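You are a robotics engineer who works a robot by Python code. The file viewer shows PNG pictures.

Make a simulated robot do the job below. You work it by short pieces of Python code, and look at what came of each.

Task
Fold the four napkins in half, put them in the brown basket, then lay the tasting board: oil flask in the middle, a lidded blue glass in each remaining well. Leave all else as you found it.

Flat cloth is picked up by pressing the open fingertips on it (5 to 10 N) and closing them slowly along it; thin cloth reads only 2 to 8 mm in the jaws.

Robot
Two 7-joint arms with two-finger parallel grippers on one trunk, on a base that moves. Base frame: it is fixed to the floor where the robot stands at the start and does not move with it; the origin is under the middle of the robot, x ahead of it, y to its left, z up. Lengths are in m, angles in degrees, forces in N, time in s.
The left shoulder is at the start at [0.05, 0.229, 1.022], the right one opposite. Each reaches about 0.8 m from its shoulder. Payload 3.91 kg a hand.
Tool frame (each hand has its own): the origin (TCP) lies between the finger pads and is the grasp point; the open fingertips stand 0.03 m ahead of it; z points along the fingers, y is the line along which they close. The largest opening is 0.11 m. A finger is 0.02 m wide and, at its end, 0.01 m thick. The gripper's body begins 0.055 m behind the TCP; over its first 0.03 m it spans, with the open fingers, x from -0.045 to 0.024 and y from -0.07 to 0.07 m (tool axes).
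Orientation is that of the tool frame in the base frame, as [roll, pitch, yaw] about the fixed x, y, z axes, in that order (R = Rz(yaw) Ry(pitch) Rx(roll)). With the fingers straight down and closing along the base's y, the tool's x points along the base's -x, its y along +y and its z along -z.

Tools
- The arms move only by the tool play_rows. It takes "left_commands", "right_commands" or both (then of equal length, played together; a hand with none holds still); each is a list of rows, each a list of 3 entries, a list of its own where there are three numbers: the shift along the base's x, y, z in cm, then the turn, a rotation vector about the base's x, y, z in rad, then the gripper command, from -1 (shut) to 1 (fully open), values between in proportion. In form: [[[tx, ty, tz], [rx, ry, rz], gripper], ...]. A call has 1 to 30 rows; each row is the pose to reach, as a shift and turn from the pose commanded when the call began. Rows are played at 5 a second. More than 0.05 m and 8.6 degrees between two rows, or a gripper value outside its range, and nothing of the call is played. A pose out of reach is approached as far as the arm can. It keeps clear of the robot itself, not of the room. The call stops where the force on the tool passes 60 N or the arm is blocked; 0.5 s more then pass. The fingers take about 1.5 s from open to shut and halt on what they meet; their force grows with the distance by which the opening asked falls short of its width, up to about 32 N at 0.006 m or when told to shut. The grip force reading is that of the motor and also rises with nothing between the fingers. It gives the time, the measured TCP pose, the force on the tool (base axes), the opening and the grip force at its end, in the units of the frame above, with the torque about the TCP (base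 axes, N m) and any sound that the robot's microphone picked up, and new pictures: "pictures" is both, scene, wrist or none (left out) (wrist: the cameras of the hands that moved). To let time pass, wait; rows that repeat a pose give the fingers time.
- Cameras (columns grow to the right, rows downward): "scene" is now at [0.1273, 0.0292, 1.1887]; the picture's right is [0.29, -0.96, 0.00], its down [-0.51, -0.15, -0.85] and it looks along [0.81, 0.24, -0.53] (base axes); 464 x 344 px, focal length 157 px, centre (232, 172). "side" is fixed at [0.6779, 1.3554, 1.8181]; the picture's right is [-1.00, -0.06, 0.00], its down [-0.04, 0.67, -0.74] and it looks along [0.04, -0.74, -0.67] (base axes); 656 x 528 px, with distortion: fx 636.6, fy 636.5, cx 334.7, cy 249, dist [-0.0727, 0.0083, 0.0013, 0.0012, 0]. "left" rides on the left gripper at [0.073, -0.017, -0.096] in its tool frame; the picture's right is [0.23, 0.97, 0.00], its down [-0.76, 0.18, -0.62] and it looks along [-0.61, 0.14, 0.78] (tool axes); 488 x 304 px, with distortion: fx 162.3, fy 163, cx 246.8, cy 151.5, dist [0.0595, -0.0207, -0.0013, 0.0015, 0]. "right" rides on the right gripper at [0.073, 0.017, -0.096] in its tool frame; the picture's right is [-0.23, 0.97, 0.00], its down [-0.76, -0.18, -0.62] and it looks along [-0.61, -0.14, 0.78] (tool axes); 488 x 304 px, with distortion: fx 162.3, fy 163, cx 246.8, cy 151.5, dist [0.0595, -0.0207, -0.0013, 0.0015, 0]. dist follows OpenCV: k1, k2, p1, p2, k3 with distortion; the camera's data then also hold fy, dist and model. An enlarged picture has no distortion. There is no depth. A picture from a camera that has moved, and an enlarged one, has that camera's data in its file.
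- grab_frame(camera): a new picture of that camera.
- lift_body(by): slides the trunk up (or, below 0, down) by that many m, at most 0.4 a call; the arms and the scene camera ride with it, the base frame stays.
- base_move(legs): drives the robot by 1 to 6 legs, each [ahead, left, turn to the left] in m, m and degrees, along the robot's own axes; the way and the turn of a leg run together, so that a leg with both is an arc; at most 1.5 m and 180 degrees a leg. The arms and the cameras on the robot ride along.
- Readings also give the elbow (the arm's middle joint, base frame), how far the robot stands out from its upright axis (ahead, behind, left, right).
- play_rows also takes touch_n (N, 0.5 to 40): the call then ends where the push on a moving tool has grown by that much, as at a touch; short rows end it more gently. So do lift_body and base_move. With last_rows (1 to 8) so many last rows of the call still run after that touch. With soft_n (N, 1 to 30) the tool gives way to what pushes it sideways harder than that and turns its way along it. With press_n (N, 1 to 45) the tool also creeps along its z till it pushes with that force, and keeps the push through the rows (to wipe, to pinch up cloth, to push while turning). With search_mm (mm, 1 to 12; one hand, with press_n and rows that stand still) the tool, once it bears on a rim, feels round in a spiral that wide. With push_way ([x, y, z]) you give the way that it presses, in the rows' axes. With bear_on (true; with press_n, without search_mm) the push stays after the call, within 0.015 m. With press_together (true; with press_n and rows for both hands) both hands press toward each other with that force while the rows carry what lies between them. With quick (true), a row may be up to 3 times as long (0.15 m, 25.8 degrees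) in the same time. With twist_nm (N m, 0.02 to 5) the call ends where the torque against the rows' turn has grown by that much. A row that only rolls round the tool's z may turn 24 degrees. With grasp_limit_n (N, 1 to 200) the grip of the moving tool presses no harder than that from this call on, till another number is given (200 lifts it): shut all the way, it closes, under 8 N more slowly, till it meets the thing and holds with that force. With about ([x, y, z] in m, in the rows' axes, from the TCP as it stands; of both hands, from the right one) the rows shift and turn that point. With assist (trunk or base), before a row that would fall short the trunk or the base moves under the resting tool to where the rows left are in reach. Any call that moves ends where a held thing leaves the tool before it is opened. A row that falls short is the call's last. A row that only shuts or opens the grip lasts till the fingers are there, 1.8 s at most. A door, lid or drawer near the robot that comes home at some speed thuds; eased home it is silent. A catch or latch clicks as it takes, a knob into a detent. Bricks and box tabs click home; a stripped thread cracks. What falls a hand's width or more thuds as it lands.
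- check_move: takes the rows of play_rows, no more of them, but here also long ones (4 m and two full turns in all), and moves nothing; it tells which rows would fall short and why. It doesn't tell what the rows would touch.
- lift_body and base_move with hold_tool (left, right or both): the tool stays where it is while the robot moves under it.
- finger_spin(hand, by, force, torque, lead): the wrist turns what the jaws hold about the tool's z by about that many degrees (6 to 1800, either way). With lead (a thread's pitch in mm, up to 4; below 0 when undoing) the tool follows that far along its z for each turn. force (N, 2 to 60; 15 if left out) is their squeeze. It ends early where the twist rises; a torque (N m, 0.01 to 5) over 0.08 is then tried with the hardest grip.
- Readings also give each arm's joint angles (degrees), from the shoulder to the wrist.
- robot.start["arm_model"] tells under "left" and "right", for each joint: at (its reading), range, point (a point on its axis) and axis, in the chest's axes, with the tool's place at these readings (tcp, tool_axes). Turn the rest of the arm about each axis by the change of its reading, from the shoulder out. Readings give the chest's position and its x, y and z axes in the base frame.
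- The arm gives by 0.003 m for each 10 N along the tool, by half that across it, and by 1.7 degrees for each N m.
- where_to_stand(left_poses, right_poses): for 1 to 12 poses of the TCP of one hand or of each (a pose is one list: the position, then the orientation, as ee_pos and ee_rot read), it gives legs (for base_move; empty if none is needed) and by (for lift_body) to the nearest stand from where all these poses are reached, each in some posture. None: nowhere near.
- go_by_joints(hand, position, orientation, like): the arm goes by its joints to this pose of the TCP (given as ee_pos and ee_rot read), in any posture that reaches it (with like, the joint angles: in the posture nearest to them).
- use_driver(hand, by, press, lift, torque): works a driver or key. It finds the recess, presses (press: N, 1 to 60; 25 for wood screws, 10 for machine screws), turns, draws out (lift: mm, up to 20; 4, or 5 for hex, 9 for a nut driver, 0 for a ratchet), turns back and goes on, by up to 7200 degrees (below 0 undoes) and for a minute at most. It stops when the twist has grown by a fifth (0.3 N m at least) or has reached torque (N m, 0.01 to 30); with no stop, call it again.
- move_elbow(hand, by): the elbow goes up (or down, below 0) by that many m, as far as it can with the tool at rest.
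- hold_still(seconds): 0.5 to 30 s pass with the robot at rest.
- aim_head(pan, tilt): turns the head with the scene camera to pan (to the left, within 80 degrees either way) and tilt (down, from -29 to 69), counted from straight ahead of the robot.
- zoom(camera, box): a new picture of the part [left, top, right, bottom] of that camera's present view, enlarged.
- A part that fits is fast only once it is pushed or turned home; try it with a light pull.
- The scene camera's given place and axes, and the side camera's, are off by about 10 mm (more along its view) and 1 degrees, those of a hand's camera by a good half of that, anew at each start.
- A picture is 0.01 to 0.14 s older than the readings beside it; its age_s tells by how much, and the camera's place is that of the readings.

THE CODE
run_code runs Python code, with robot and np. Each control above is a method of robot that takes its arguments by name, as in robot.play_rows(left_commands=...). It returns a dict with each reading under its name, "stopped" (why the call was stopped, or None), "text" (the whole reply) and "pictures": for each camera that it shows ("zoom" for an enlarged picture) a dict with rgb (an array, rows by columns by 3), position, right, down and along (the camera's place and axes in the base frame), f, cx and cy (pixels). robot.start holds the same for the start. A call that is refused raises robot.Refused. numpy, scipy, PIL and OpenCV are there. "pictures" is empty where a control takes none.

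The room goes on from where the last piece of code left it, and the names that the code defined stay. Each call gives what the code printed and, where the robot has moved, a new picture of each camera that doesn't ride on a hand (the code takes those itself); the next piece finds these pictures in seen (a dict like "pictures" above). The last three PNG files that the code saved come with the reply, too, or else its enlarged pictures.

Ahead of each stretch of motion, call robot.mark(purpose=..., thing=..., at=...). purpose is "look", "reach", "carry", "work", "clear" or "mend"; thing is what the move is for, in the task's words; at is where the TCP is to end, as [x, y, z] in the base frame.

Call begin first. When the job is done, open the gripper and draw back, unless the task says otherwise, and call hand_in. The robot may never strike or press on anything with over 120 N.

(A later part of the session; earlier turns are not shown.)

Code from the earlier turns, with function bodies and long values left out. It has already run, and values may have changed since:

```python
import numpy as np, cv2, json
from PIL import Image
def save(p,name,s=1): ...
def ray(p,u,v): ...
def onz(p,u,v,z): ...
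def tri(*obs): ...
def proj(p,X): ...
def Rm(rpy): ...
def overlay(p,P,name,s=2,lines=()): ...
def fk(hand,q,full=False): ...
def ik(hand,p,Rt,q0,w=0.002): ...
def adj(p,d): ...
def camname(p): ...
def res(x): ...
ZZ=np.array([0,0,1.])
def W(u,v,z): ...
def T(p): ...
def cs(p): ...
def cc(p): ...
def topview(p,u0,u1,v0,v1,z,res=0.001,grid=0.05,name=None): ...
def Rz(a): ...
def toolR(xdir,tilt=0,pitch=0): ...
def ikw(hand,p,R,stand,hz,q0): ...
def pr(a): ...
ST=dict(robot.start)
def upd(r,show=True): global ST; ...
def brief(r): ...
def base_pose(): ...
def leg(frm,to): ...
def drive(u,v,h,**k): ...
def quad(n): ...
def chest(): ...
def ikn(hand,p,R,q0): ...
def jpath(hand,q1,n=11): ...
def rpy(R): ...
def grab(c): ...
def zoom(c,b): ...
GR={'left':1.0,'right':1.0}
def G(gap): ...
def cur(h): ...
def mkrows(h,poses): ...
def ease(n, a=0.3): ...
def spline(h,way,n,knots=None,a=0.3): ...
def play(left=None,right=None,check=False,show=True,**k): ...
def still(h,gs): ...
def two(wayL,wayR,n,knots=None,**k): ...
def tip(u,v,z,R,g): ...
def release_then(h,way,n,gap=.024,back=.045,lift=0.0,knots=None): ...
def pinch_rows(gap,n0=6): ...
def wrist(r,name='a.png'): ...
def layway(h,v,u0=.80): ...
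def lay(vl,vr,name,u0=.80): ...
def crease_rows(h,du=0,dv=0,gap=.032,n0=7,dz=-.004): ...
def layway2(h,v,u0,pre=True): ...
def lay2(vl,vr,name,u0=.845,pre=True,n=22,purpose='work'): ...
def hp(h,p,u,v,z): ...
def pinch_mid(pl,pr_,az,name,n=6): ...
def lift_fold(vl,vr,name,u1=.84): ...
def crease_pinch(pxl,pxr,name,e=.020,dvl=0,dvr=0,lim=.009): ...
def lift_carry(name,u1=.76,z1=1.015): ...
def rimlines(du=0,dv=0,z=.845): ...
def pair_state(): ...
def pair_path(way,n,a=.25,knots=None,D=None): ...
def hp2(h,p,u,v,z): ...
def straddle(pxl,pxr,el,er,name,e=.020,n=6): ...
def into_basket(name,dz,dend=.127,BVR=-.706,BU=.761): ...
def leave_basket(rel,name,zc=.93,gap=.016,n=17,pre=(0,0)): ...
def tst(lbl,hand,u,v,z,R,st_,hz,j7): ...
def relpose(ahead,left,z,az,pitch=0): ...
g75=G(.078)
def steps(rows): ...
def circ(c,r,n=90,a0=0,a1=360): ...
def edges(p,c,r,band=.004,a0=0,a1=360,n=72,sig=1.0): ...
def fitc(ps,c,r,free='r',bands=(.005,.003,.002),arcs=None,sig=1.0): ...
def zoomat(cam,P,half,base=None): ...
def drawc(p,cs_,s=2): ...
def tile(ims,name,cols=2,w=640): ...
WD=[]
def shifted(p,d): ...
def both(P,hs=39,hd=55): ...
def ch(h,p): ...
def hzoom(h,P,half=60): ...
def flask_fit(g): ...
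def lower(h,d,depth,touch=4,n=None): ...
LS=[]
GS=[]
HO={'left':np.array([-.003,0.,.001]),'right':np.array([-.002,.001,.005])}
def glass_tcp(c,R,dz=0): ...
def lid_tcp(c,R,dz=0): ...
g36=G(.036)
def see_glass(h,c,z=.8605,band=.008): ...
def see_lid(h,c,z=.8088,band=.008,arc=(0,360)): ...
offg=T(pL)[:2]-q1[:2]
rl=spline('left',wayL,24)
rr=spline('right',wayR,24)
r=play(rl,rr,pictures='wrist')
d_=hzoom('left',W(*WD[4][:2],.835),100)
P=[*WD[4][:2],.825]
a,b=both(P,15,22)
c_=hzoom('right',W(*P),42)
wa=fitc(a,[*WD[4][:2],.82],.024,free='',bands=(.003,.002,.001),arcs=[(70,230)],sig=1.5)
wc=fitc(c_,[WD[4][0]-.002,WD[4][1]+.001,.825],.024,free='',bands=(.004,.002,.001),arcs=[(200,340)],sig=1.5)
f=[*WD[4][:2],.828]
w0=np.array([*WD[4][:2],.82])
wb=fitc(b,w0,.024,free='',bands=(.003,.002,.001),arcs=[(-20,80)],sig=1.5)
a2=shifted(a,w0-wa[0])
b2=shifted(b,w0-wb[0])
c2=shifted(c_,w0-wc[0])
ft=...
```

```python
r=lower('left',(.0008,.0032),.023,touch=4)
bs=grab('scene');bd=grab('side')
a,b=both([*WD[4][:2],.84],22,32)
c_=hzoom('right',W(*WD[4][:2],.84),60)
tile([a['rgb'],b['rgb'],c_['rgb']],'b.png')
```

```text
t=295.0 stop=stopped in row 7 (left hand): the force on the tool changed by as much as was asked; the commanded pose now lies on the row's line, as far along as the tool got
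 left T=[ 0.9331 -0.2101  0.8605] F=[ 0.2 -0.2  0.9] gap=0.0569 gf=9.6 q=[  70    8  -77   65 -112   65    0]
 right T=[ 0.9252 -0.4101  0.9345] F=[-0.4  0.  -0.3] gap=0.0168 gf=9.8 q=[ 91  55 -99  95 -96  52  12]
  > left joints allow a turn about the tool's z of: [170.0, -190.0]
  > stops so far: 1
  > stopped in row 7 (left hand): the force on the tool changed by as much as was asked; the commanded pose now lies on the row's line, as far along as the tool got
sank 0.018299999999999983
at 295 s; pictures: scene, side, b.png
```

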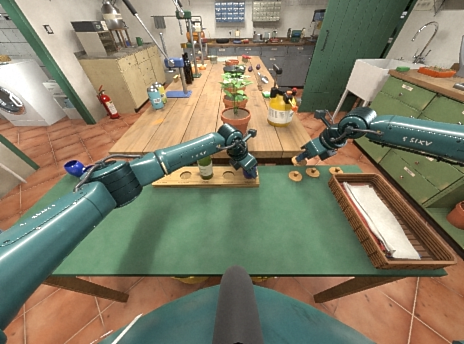

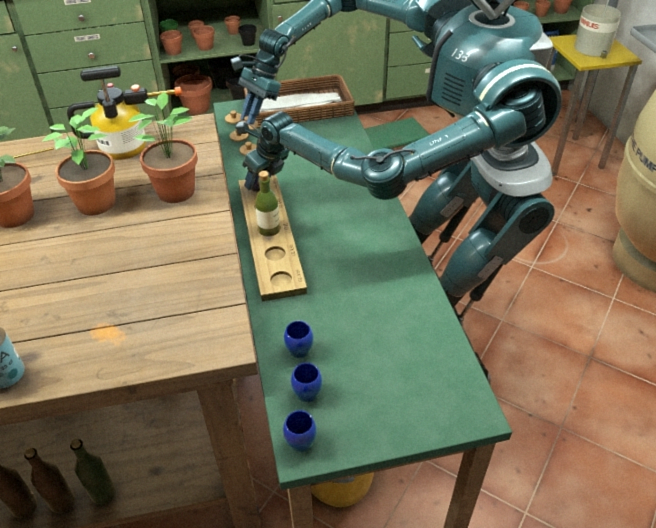

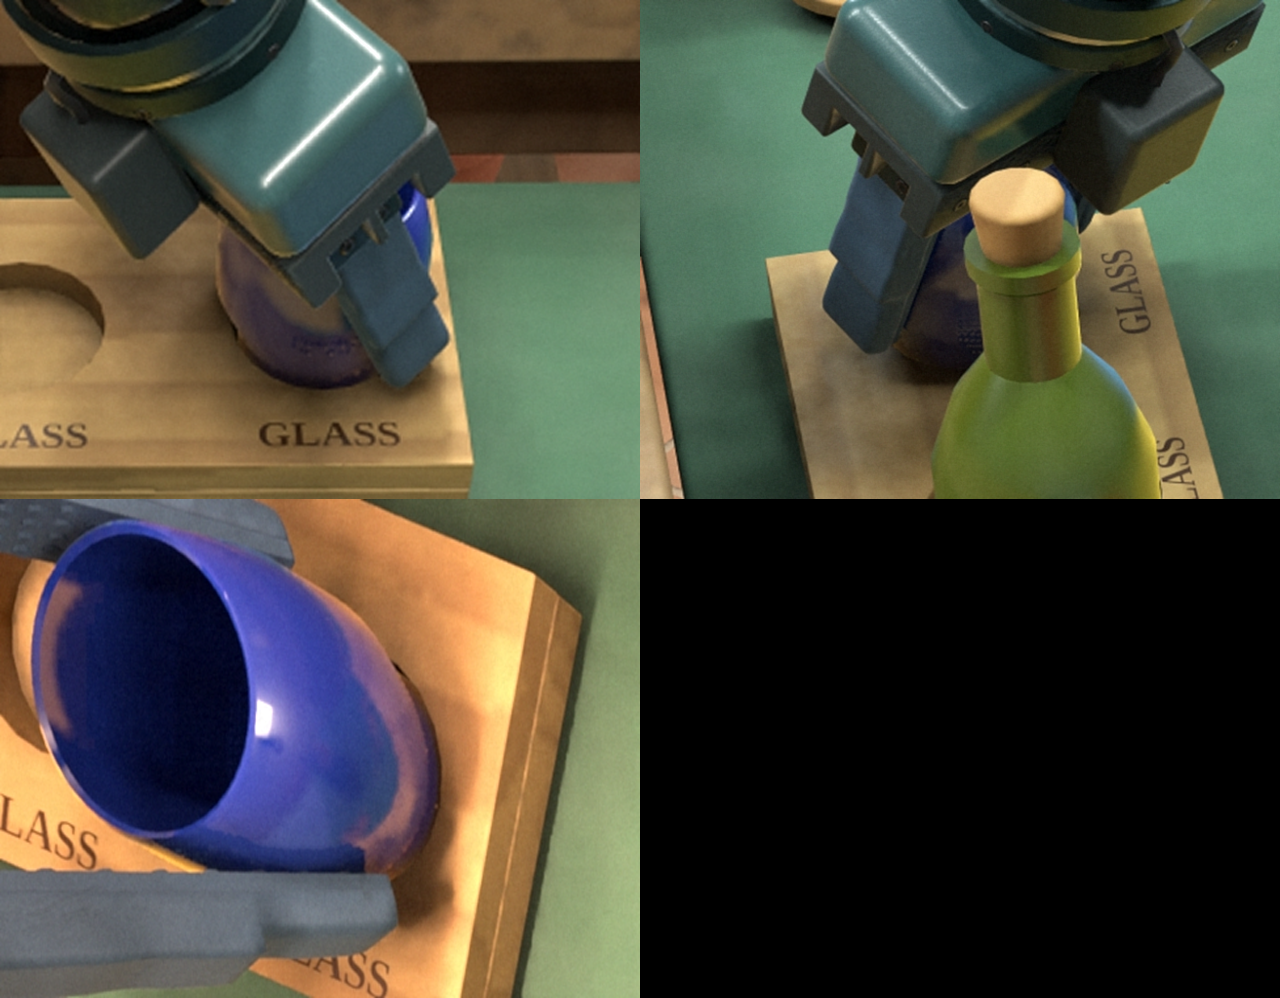

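```python
pL,RL=cur('left');Pq=T(pL-.10*RL[:,2]-.03*RL[:,0])
a,b=both(Pq,32,48)
def boxdraw(p,xs,ys,zs,col=(255,0,255),im=None):
    im=np.ascontiguousarray(p['rgb']).copy() if im is None else im
    C=np.array([[x,y,z] for x in xs for y in ys for z in zs]);uv=proj(p,pL+C@RL.T-W(*HO['left']))
    for i in range(8):
        for j in range(i):
            if (C[i]!=C[j]).sum()==1: cv2.line(im,tuple(int(k) for k in uv[i]),tuple(int(k) for k in uv[j]),col,1,cv2.LINE_AA)
    return im
print(a['rgb'].shape,b['rgb'].shape)
ia=boxdraw(a,(-.045,.024),(-.07,.07),(-.055,-.085));ib=boxdraw(b,(-.045,.024),(-.07,.07),(-.055,-.085))
Image.fromarray(ia).resize((ia.shape[1]*2,ia.shape[0]*2),Image.LANCZOS).save('a.png');Image.fromarray(ib).resize((ib.shape[1]*2,ib.shape[0]*2),Image.LANCZOS).save('b.png')
```

```text
(344, 464, 3) (527, 656, 3)
at 295 s; pictures: a.png, b.png
```

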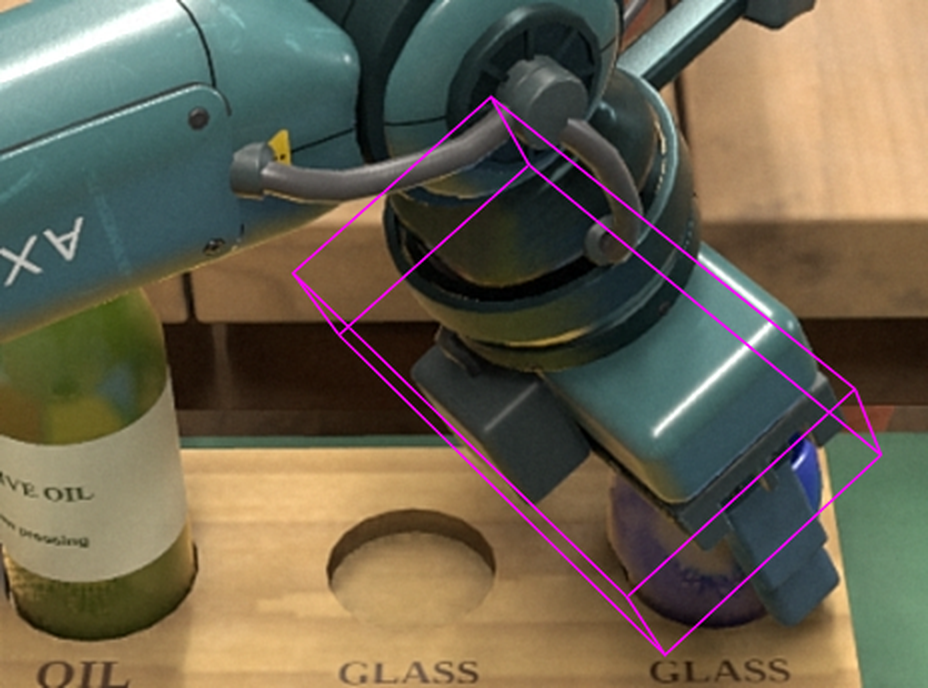

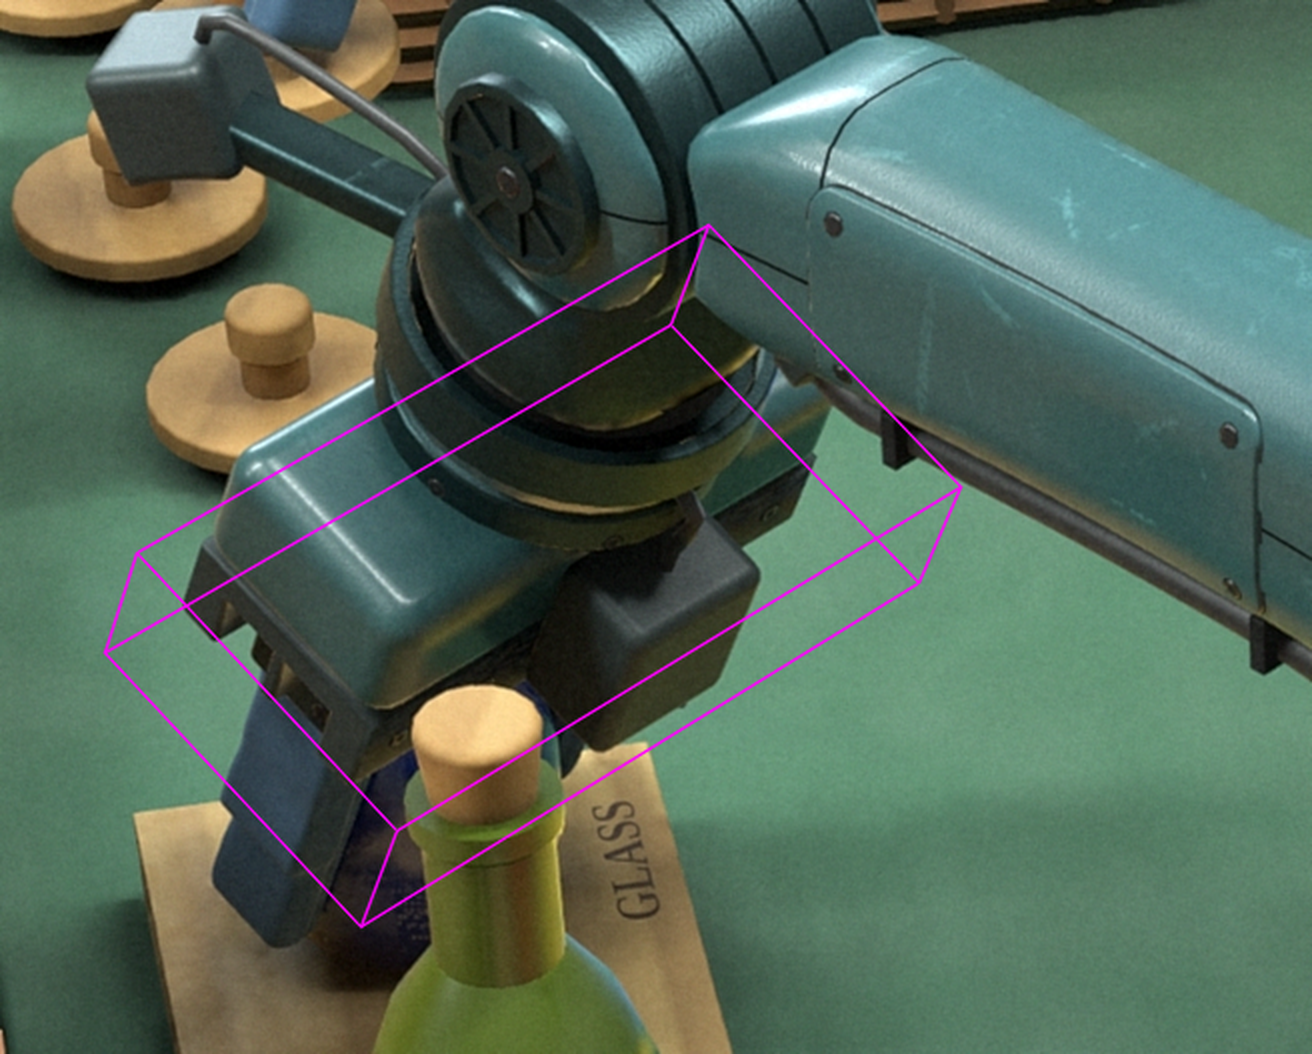

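```python
pL,RL=cur('left');pR,RR=cur('right')
WH={('left',4):T(pL)[:2]-offg}
Rv=toolR(-90)
g3h=np.array(GS[2][:2])+[-.003,.0016]
hov=glass_tcp(g3h,Rv,.052)
GR['left']=g75
wayL=[(pL-RL[:,2]*.03+ZZ*.02,RL,g75),(W(.87,-.17,.945),toolR(-58,0,22),g75),(W(.81,-.02,.955),toolR(-70,0,14),g75),(W(.86,.2,.945),toolR(-84,0,4),g75),(W(.922,.3,.92),Rv,g75),(hov,Rv,g75)]
wayR=[(W(.928,-.292,.937),RR,-1)]
rl=still('left',[g75])+spline('left',wayL,25);rr=still('right',[-1]*6)+spline('right',wayR,20);print(steps(rl),steps(rr))
c=play(rl,rr,check=True)
if 'every row is in reach' in c['text']:
    robot.mark(purpose="reach", thing="blue glass", at=[float(x) for x in hov])
    r=play(rl,rr,pictures='wrist');wrist(r)
    qg,e1,i1=see_glass('left',g3h);qw,e2,i2=see_glass('right',[.9375,-.218],z=.8727)
    print(qg,e1,qw,e2);tile([i1,i2],'b.png')
```

```text
(np.float64(0.0368437311155014), np.float64(2.9733478649303944)) (np.float64(0.007545340540658879), np.float64(0.0))
every row is in reach
t=301.1 stop=None
 left T=[0.9295 0.3135 0.9024] F=[0.6 0.1 0.1] gap=0.0778 gf=0.1 q=[  77   47  -73   46 -101   89  -92]
 right T=[ 0.9277 -0.2923  0.9372] F=[-0.6 -0.   0. ] gap=0.0168 gf=9.6 q=[  92   40 -100   95 -104   55   31]
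  > left joints allow a turn about the tool's z of: [80.0, -260.0]
  > right joints allow a turn about the tool's z of: [150.0, -200.0]
  > stops so far: 1
[0.929  0.313  0.8615] 0.08196651658203859 [ 0.9372 -0.2188  0.8777] 0.19378780746467406
at 301 s; pictures: scene, side, a.png, b.png
```

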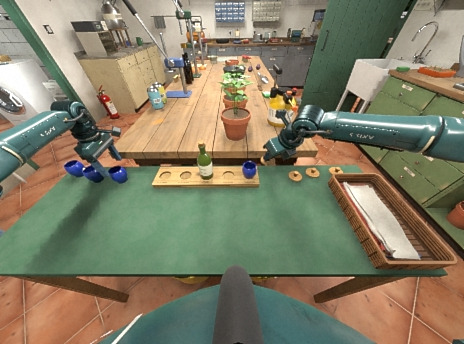

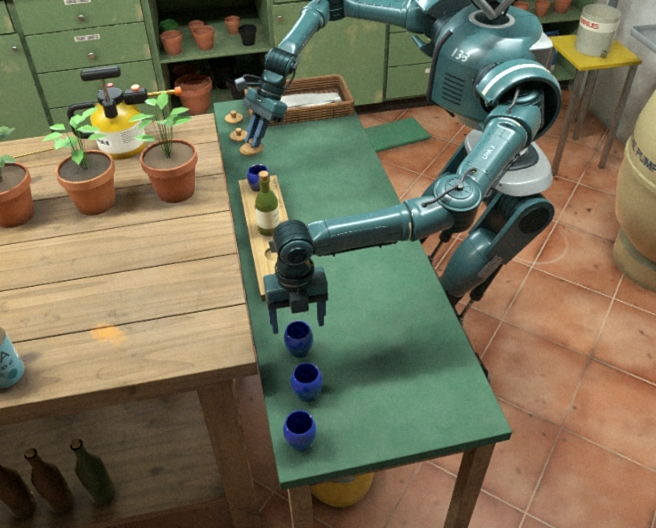

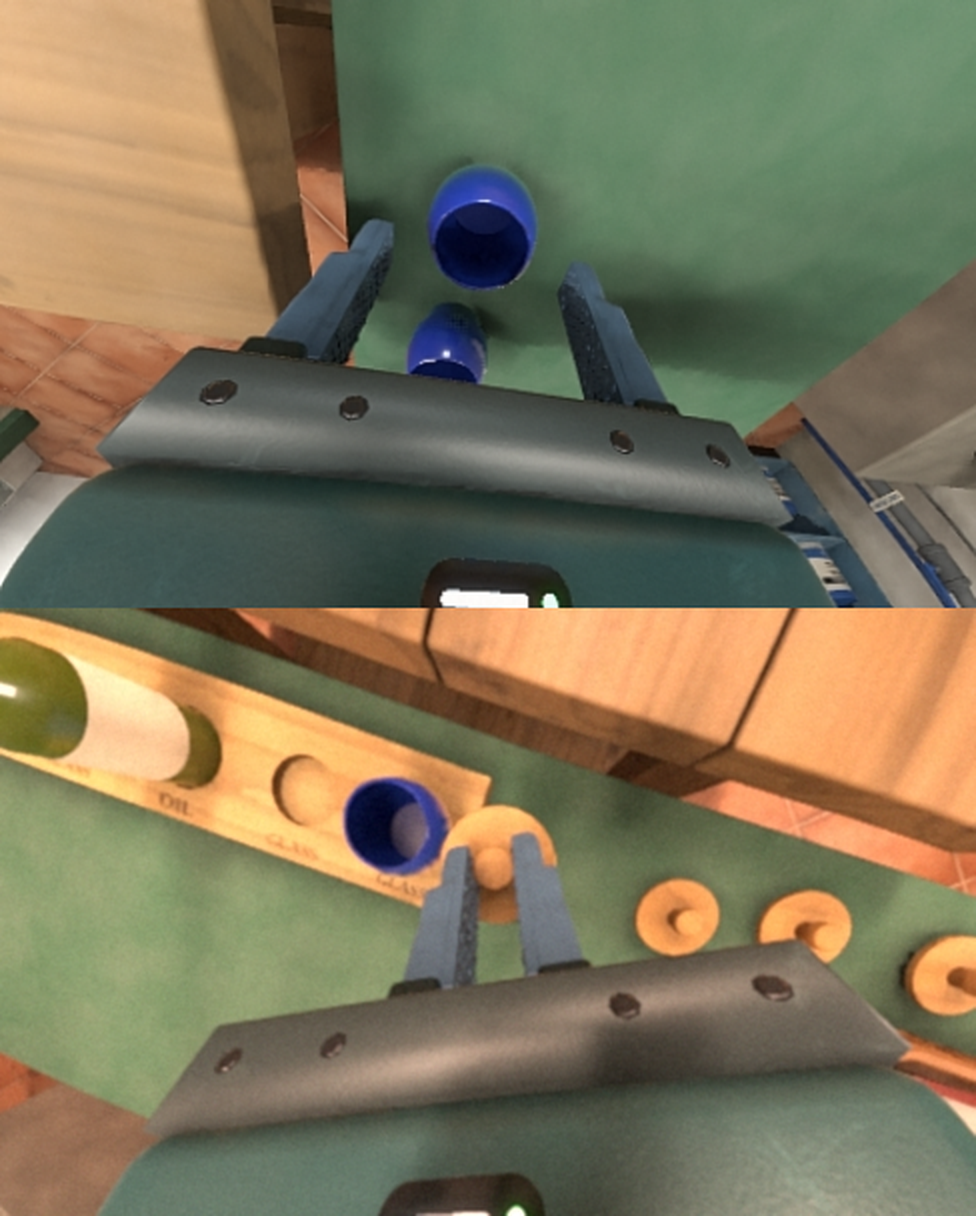

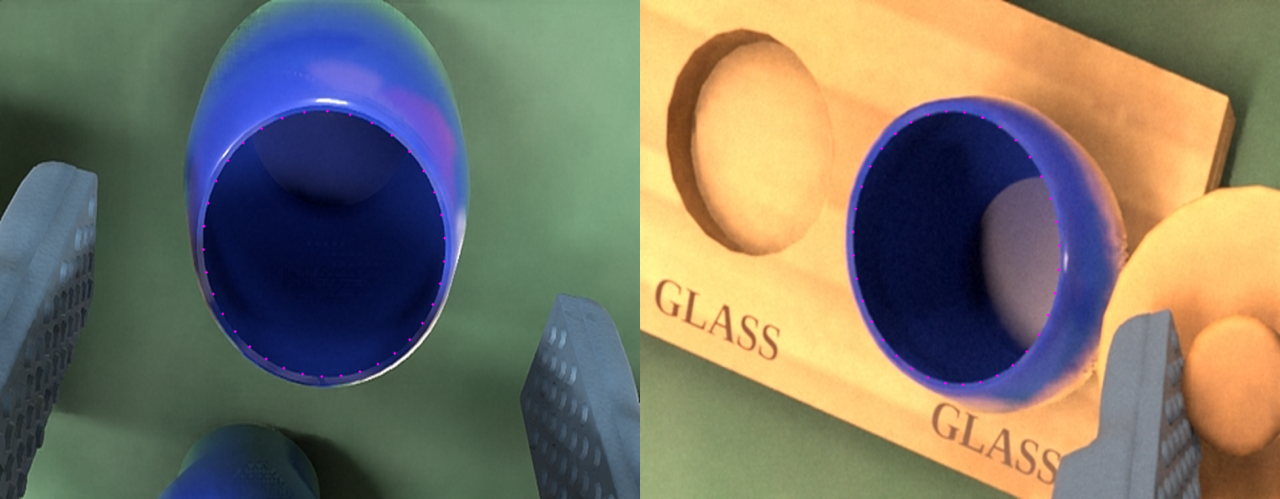

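```python
pL,RL=cur('left');pR,RR=cur('right')
zl=.8088+T(pR)[2]-.8486
ql,e,i1=see_lid('right',T(pR)[:2]+[.0096,.0068],z=zl,band=.004);print(ql,e,ql[:2]-T(pR)[:2])
tR=W(*(T(pR)[:2]+qw[:2]-ql[:2]),.9295)
tL=glass_tcp(qg[:2]+[0,-.001],Rv)
robot.mark(purpose="carry", thing="lid", at=[float(x) for x in tR])
r=play(spline('left',[(tL,Rv,g75)],8),spline('right',[(tR+ZZ*.006+W(0,-.03,0),RR,-1),(tR,RR,-1)],8))
bs=grab('scene');bd=grab('side')
a,b=both([*WD[4][:2],.88],15,22)
tile([i1,a['rgb'],b['rgb'],see_glass('left',qg)[2]],'a.png',w=800)
```

```text
[ 0.9377 -0.286   0.9024] 0.2113563800254931 [0.01   0.0063]
t=303.1 stop=None
 left T=[0.9292 0.3124 0.8502] F=[-0.1  0.1  0.2] gap=0.0778 gf=0.1 q=[  72   45  -74   43 -101   84  -93]
 right T=[ 0.9277 -0.2243  0.9299] F=[-0.2 -0.3 -0.1] gap=0.0168 gf=9.6 q=[  90   29  -99   91 -108   57   39]
  > left joints allow a turn about the tool's z of: [80.0, -260.0]
  > right joints allow a turn about the tool's z of: [140.0, -210.0]
  > stops so far: 1
at 303 s; pictures: scene, side, a.png
```

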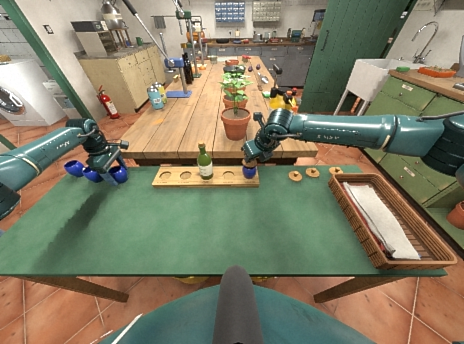

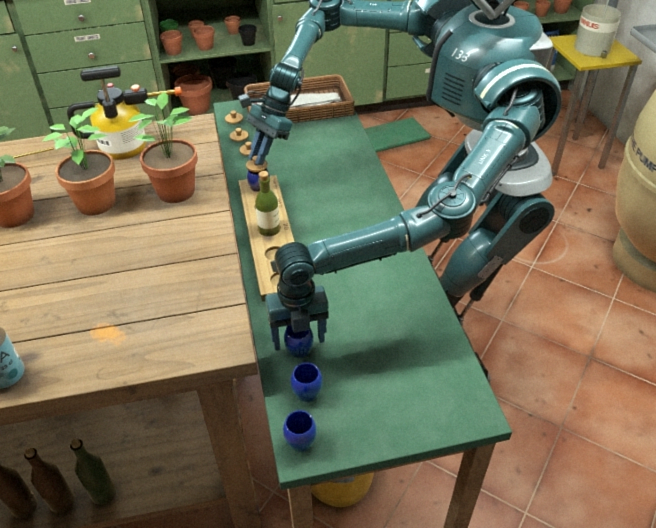

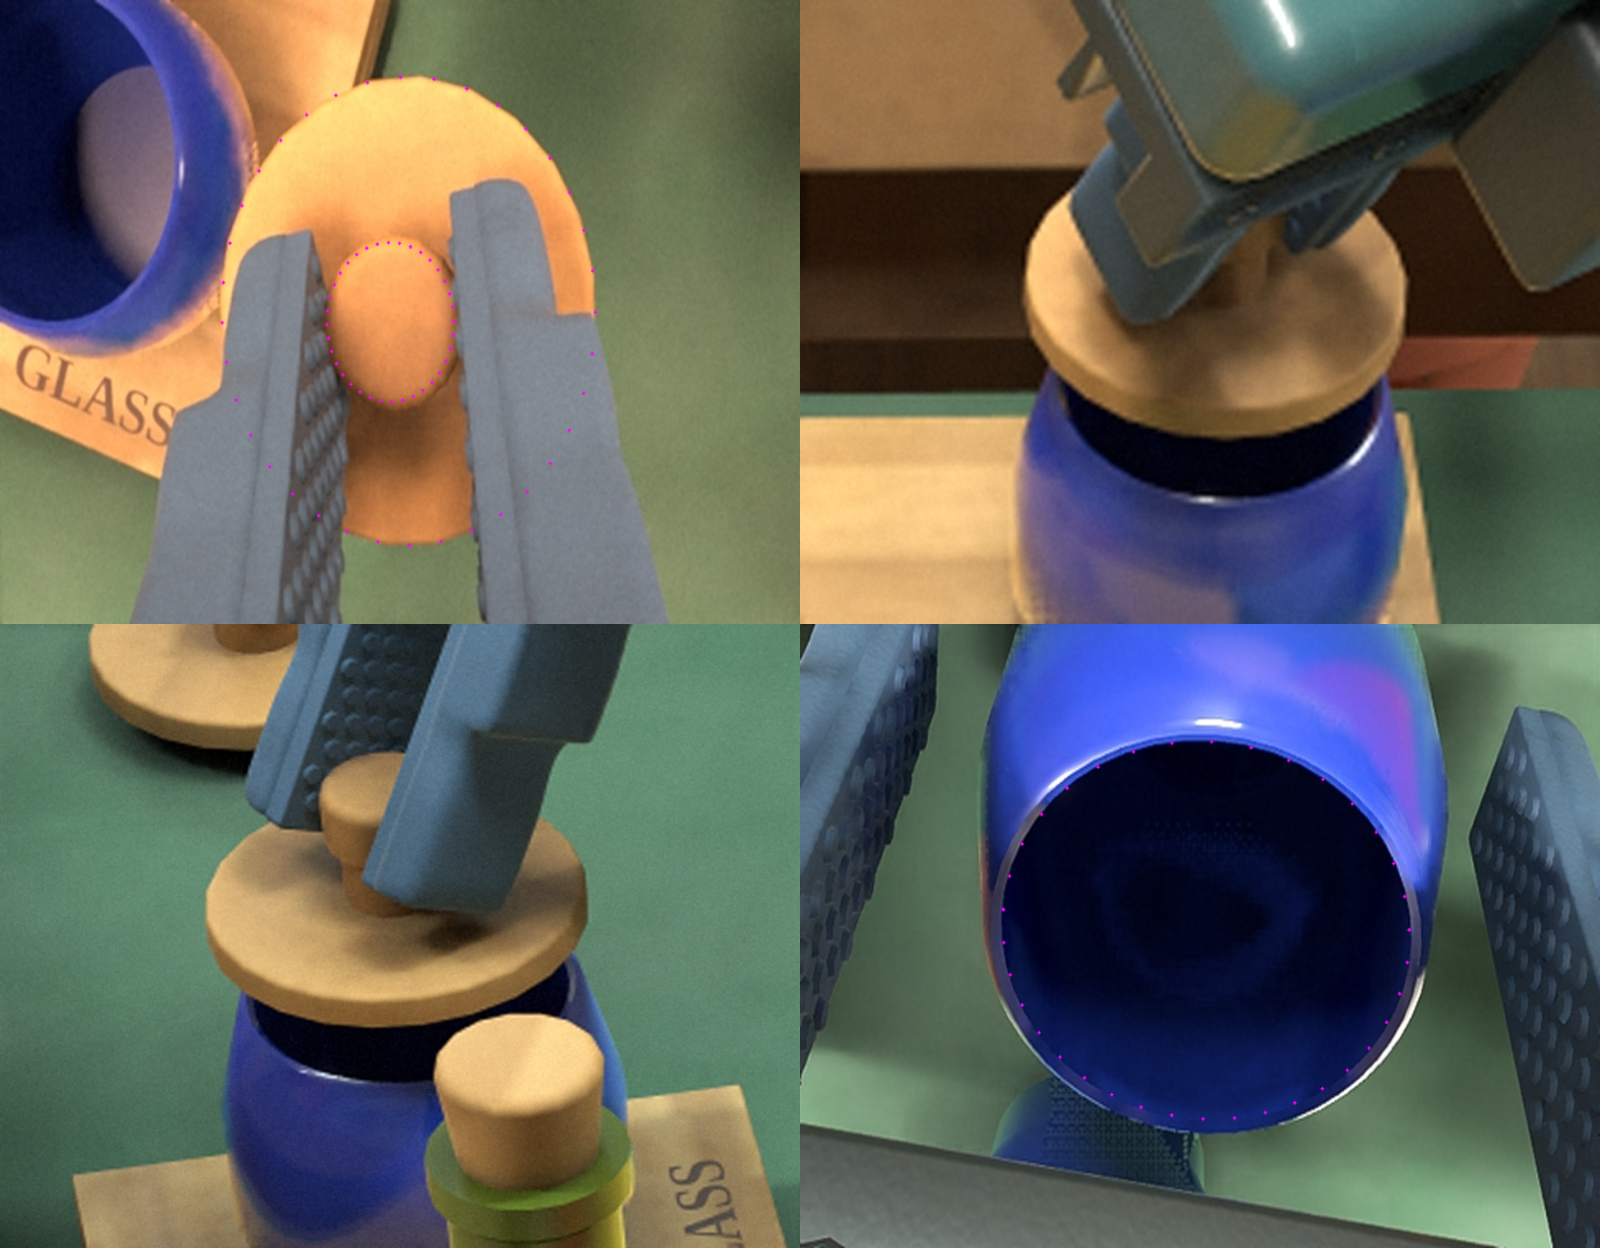

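```python
def lidcheck(wi,zl,arcs_r=((110,250),(20,110)),arcs_l=((70,290),(-20,200))):
    global bs,bd
    bs=grab('scene');bd=grab('side');c=WD[wi][:2]
    a,b=both([*c,.88],15,22)
    ra=fitc(a,[*c,.8727],.0225,free='',bands=(.003,.002,.001),arcs=[arcs_r[0]],sig=1.5)
    rb=fitc(b,[*c,.8727],.0225,free='',bands=(.003,.002,.001),arcs=[arcs_r[1]],sig=1.5)
    w=np.array([*c,.8727]);a2=shifted(a,w-ra[0]);b2=shifted(b,w-rb[0])
    l=fitc([a2,b2],[*c,zl-.004],.0268,free='z',bands=(.002,.0015,.001),arcs=[(100,260),(10,110)],sig=1.5)
    print('rim',ra,rb,'\nlid underside - rim',l[0]-w,l[2])
    tile([drawc(x,[(w,.0225),(l[0],.0268),(l[0]+[0,0,.004],.0268)]) for x in (a2,b2)],'a.png',w=800)
    return l[0]-w
d=lidcheck(4,.8088+T(cur('right')[0])[2]-.8486)
```

```text
rim (array([ 0.937 , -0.2196,  0.8727]), 0.0225, 0.24364423404839128) (array([ 0.9387, -0.2187,  0.8727]), 0.0225, 0.07563283496996726) 
lid underside - rim [0.0009 0.0018 0.0145] 0.09949914883908978
at 303 s; pictures: a.png
```

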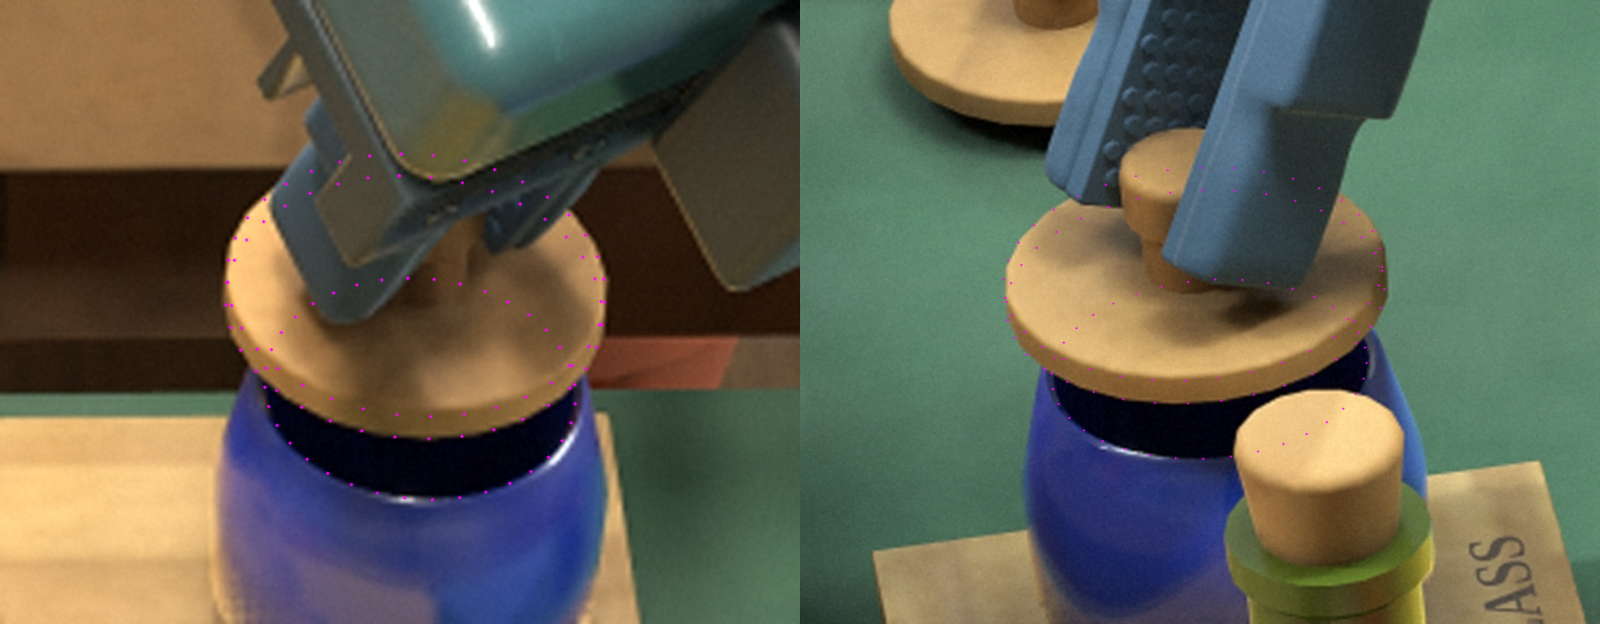

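```python
r=lower('right',(-.0008,-.0015),.017,touch=3)
d=None
bs=grab('scene');bd=grab('side');a,b=both([*WD[4][:2],.87],15,22);tile([a['rgb'],b['rgb']],'a.png',w=800)
```

```text
t=305.0 stop=stopped in row 6 (right hand): the force on the tool changed by as much as was asked; the commanded pose now lies on the row's line, as far along as the tool got
 left T=[0.929  0.3124 0.8503] F=[ 0.2 -0.1  0.3] gap=0.0778 gf=0.1 q=[  72   45  -74   43 -101   84  -93]
 right T=[ 0.9271 -0.2259  0.9153] F=[-0.2  0.2  0.2] gap=0.0168 gf=10.2 q=[  89   29 -100   91 -110   56   39]
  > right joints allow a turn about the tool's z of: [140.0, -210.0]
  > stops so far: 1
  > stopped in row 6 (right hand): the force on the tool changed by as much as was asked; the commanded pose now lies on the row's line, as far along as the tool got
sank 0.014599999999999946
at 305 s; pictures: scene, side, a.png
```

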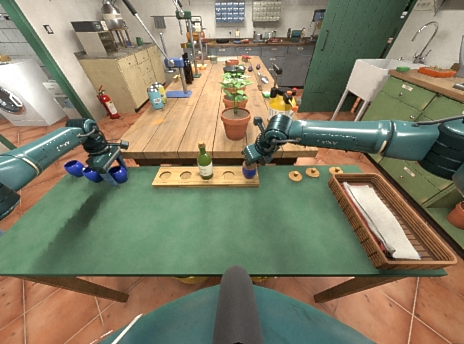

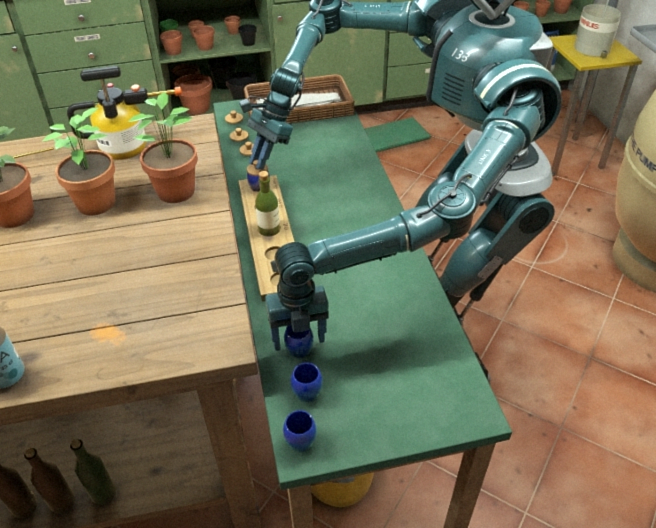

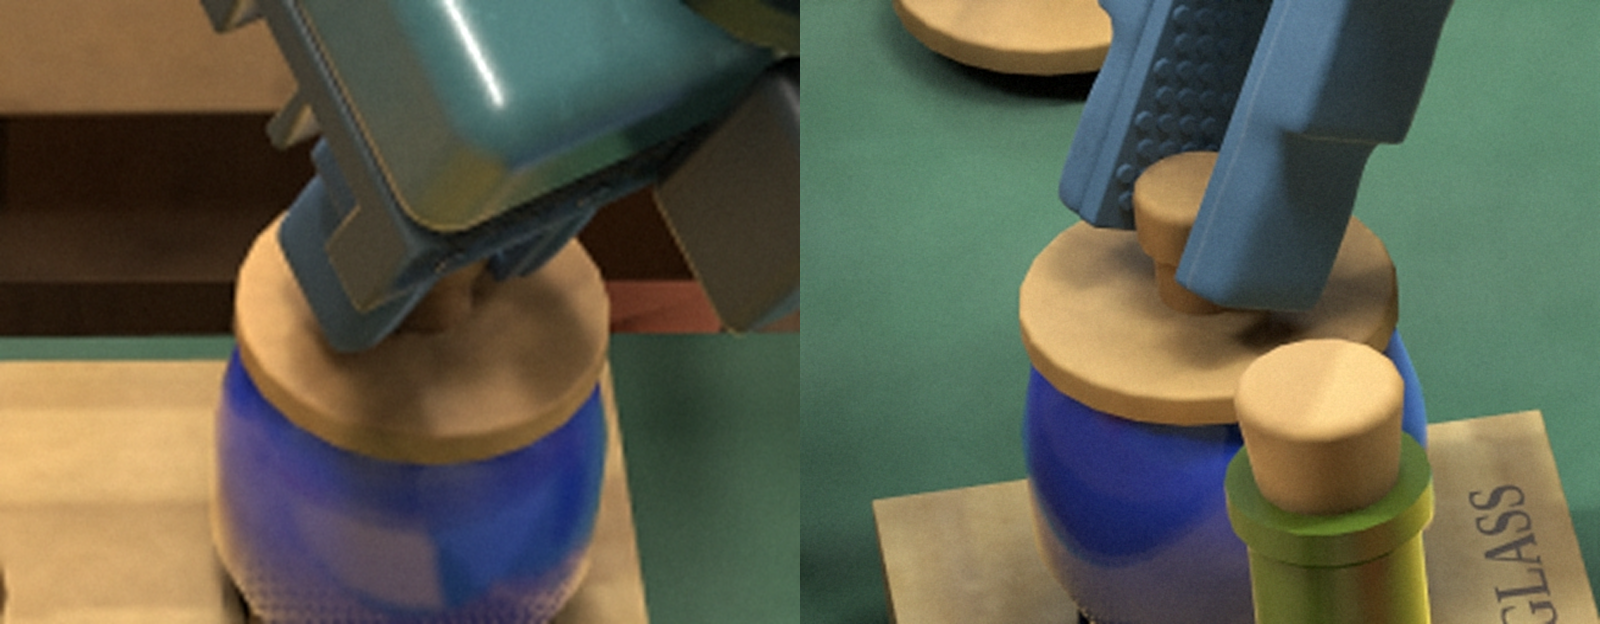

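```python
pR,RR=cur('right');LH={4:T(pR)[:2]+[.010,.0063]}
robot.mark(purpose="reach", thing="blue glass", at=[float(x) for x in cur('left')[0]])
r=play(still('left',[-1]*3),still('right',[g36]*3),grasp_limit_n=12)
q1,e1,i1=see_glass('left',qg);print(q1,e1)
pL,RL=cur('left');pR,RR=cur('right');offg=T(pL)[:2]-q1[:2];zL=T(pL)[2];print(offg)
w=np.array(WD[3][:2])+[-.002,.0023]+offg
wayL=[(pL+ZZ*.03,RL,-1),(W(.87,.23,zL+.055),RL,-1),(W(.81,.05,zL+.06),RL,-1),(W(.812,-.09,zL+.055),RL,-1),(W(.865,w[1]-.003,zL+.048),RL,-1),(W(*w,zL+.029),RL,-1)]
Rl3=toolR(-5,0,30);l3h=np.array(LS[2][:2])+[-.0016,.003];hv=lid_tcp(l3h,Rl3,.04)
wayR=[(pR-RR[:,2]*.025+ZZ*.005,RR,g36),(W(.915,-.30,.95),toolR(22,0,30),g36),(W(.925,-.47,.935),toolR(5,0,30),g36),(hv+ZZ*.015+W(-.006,.02,0),Rl3,g36),(hv,Rl3,g36)]
rl=spline('left',wayL,26);rr=spline('right',wayR,20);rr+=[rr[-1]]*6;print(steps(rl),steps(rr))
c=play(rl,rr,check=True)
if 'every row is in reach' in c['text'] and .05<ST['left_finger_gap']<.062:
    robot.mark(purpose="carry", thing="blue glass", at=[float(x) for x in rl[-1][0]])
    r=play(rl,rr,pictures='wrist');wrist(r)
    bs=grab('scene');bd=grab('side')
    a,b=both([*WD[3][:2],.88],40,55)
    ql,e,i2=see_lid('right',l3h);print(ql,e)
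    tile([a['rgb'],b['rgb'],i1,i2],'b.png')
```

```text
t=307.5 stop=None
 left T=[0.9291 0.3124 0.8505] F=[ 0.3 -0.2  0. ] gap=0.0569 gf=9.8 q=[  72   45  -74   43 -101   84  -93]
 right T=[ 0.9271 -0.2259  0.9153] F=[-0.1  0.2  0.1] gap=0.0358 gf=0.1 q=[  89   29 -100   91 -110   56   39]
  > left joints allow a turn about the tool's z of: [80.0, -260.0]
  > right joints allow a turn about the tool's z of: [140.0, -210.0]
  > stops so far: 1
[0.928  0.3131 0.8615] 0.18954724447492813
[ 0.0011 -0.0007]
(np.float64(0.035962781456560546), np.float64(0.0)) (np.float64(0.029224229387827583), np.float64(2.9490401341454304))
every row is in reach
t=313.1 stop=None
 left T=[ 0.9373 -0.1336  0.8787] F=[ 0.1  0.3 -0.5] gap=0.0569 gf=9.3 q=[  77    3  -79   49 -106   89  -45]
 right T=[ 0.9524 -0.5906  0.888 ] F=[-0.1  0.4 -0.1] gap=0.0358 gf=0.1 q=[  85   61  -99   78 -104   49   28]
  > left joints allow a turn about the tool's z of: [120.0, -220.0]
  > right joints allow a turn about the tool's z of: [140.0, -200.0]
  > stops so far: 1
[ 0.9641 -0.591   0.8138] 0.07758669506589821
at 313 s; pictures: scene, side, a.png, b.png
```

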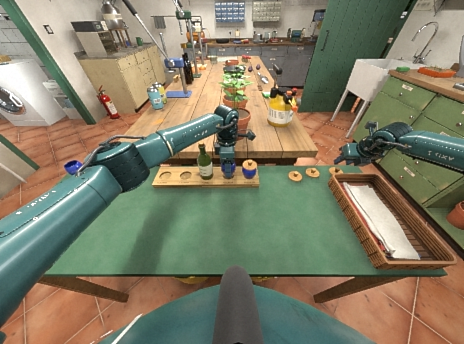

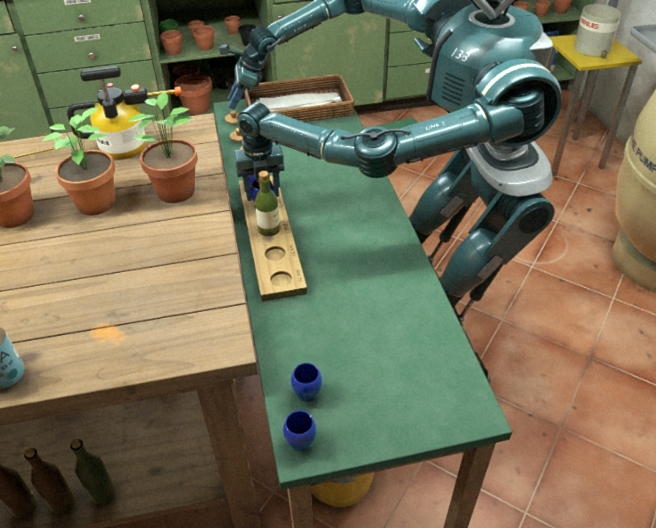

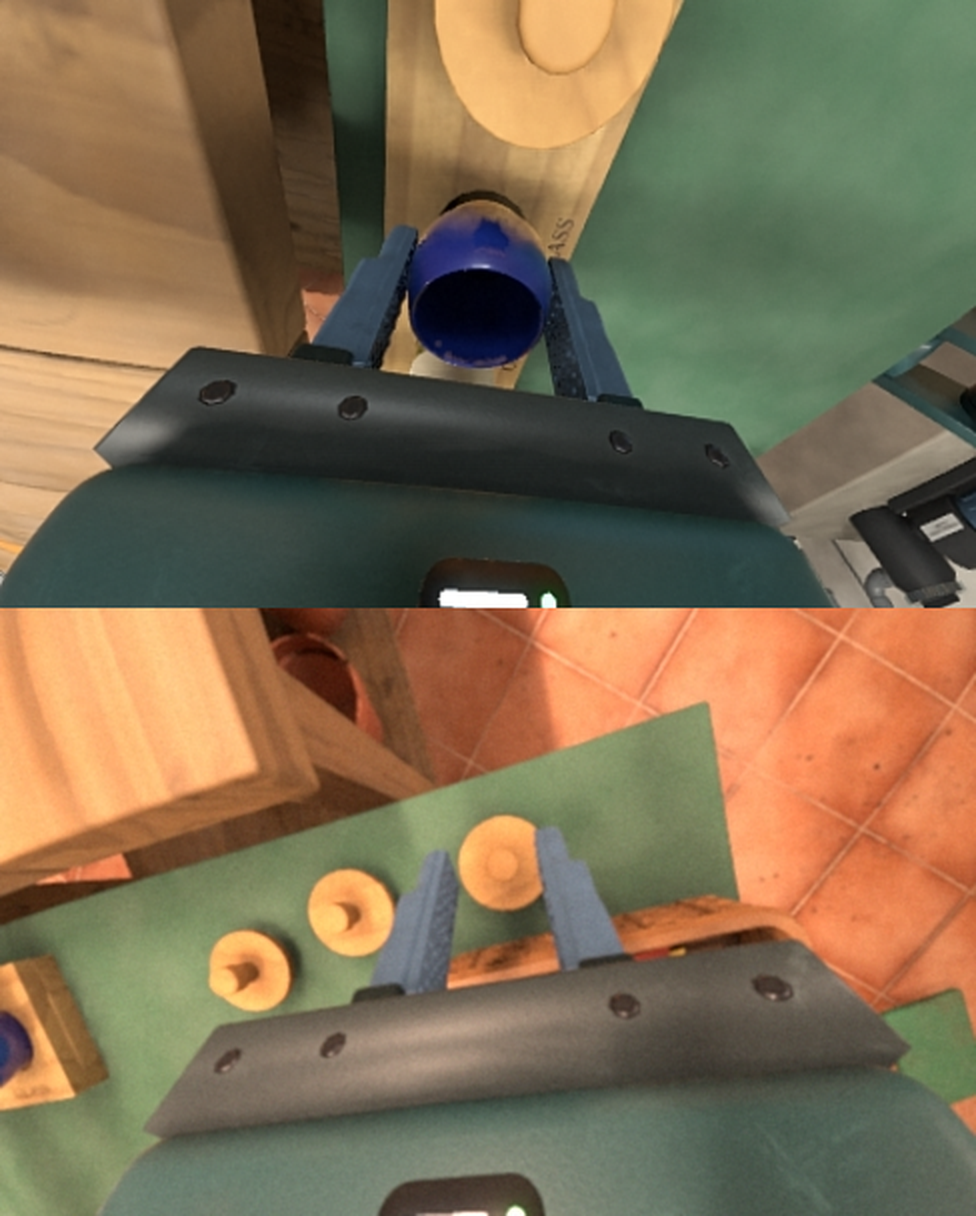

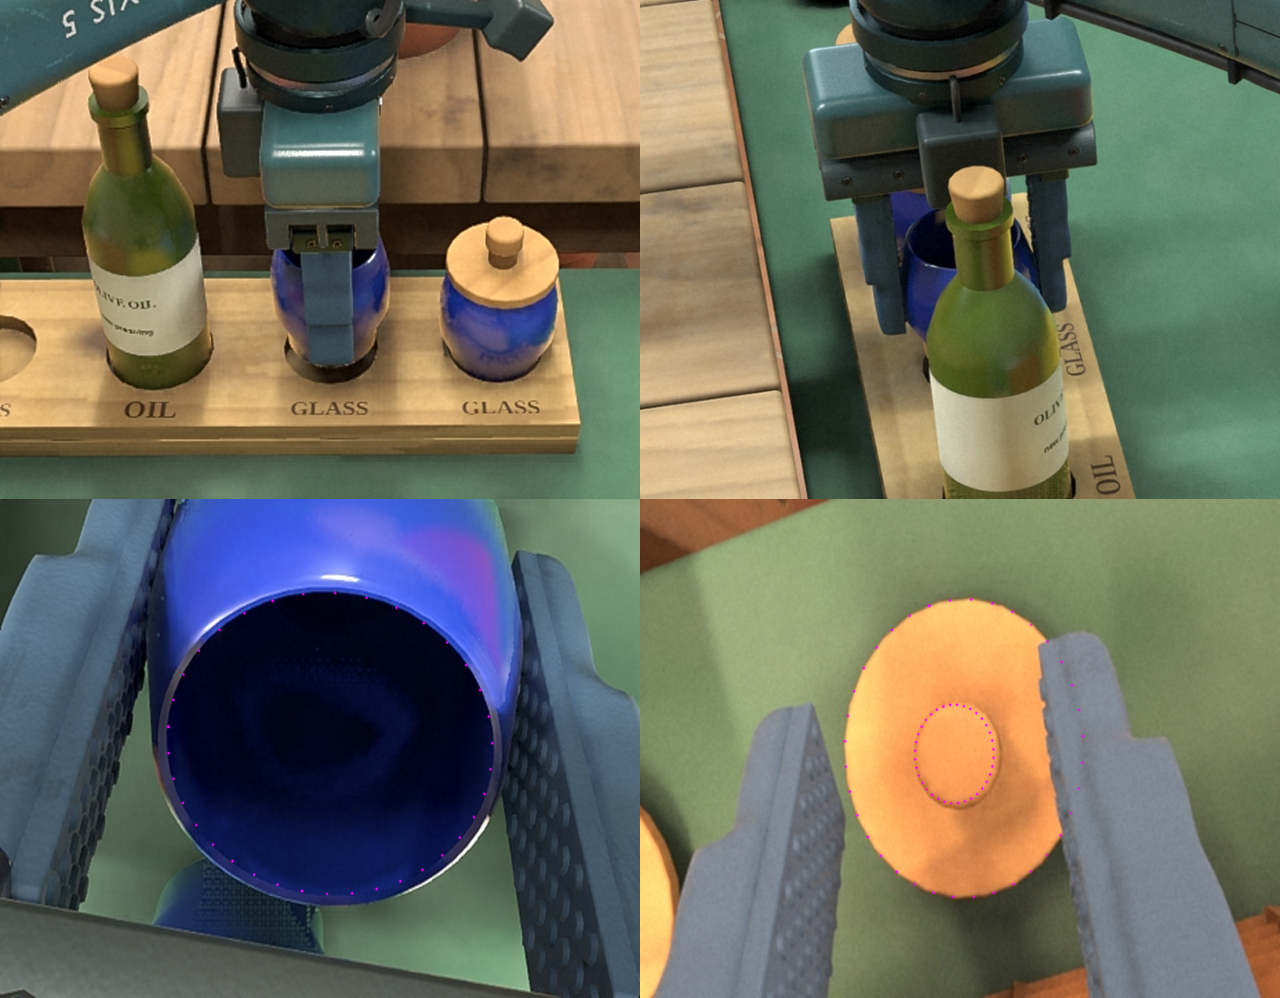

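```python
w0=np.array([*WD[3][:2],.82]);pL,RL=cur('left')
a,b=both(w0+[0,0,.012],15,22)
c_=hzoom('left',W(*w0),42)
wa=fitc(a,w0,.024,free='',bands=(.003,.002,.001),arcs=[(80,280)],sig=1.5);print('scene',wa)
wc=fitc(c_,w0+[-.002,.002,.001],.024,free='',bands=(.003,.002,.001),arcs=[(200,340)],sig=1.5);print('hand',wc)
gl=see_glass('left',T(pL)[:2]-offg,z=.8605+T(pL)[2]-zL,band=.003);print(gl[:2], 'glass-well',gl[0][:2]-wc[0][:2])
a2=shifted(a,w0-wa[0]);c2=shifted(c_,w0-wc[0])
e=w0+[*(gl[0][:2]-wc[0][:2]),.0095]
tile([drawc(x,[(w0,.024),(e,.0219),(e+[0,0,.0325],.029)]) for x in (a2,b,c2)],'a.png',w=800)
```

```text
scene (array([ 0.9374, -0.1352,  0.82  ]), 0.024, 0.10936448974609332)
hand (array([ 0.9364, -0.1323,  0.821 ]), 0.024, 0.11083011898861161)
(array([ 0.9362, -0.1334,  0.8897]), 0.5250620349924132) glass-well [-0.0002 -0.0011]
at 313 s; pictures: a.png
```

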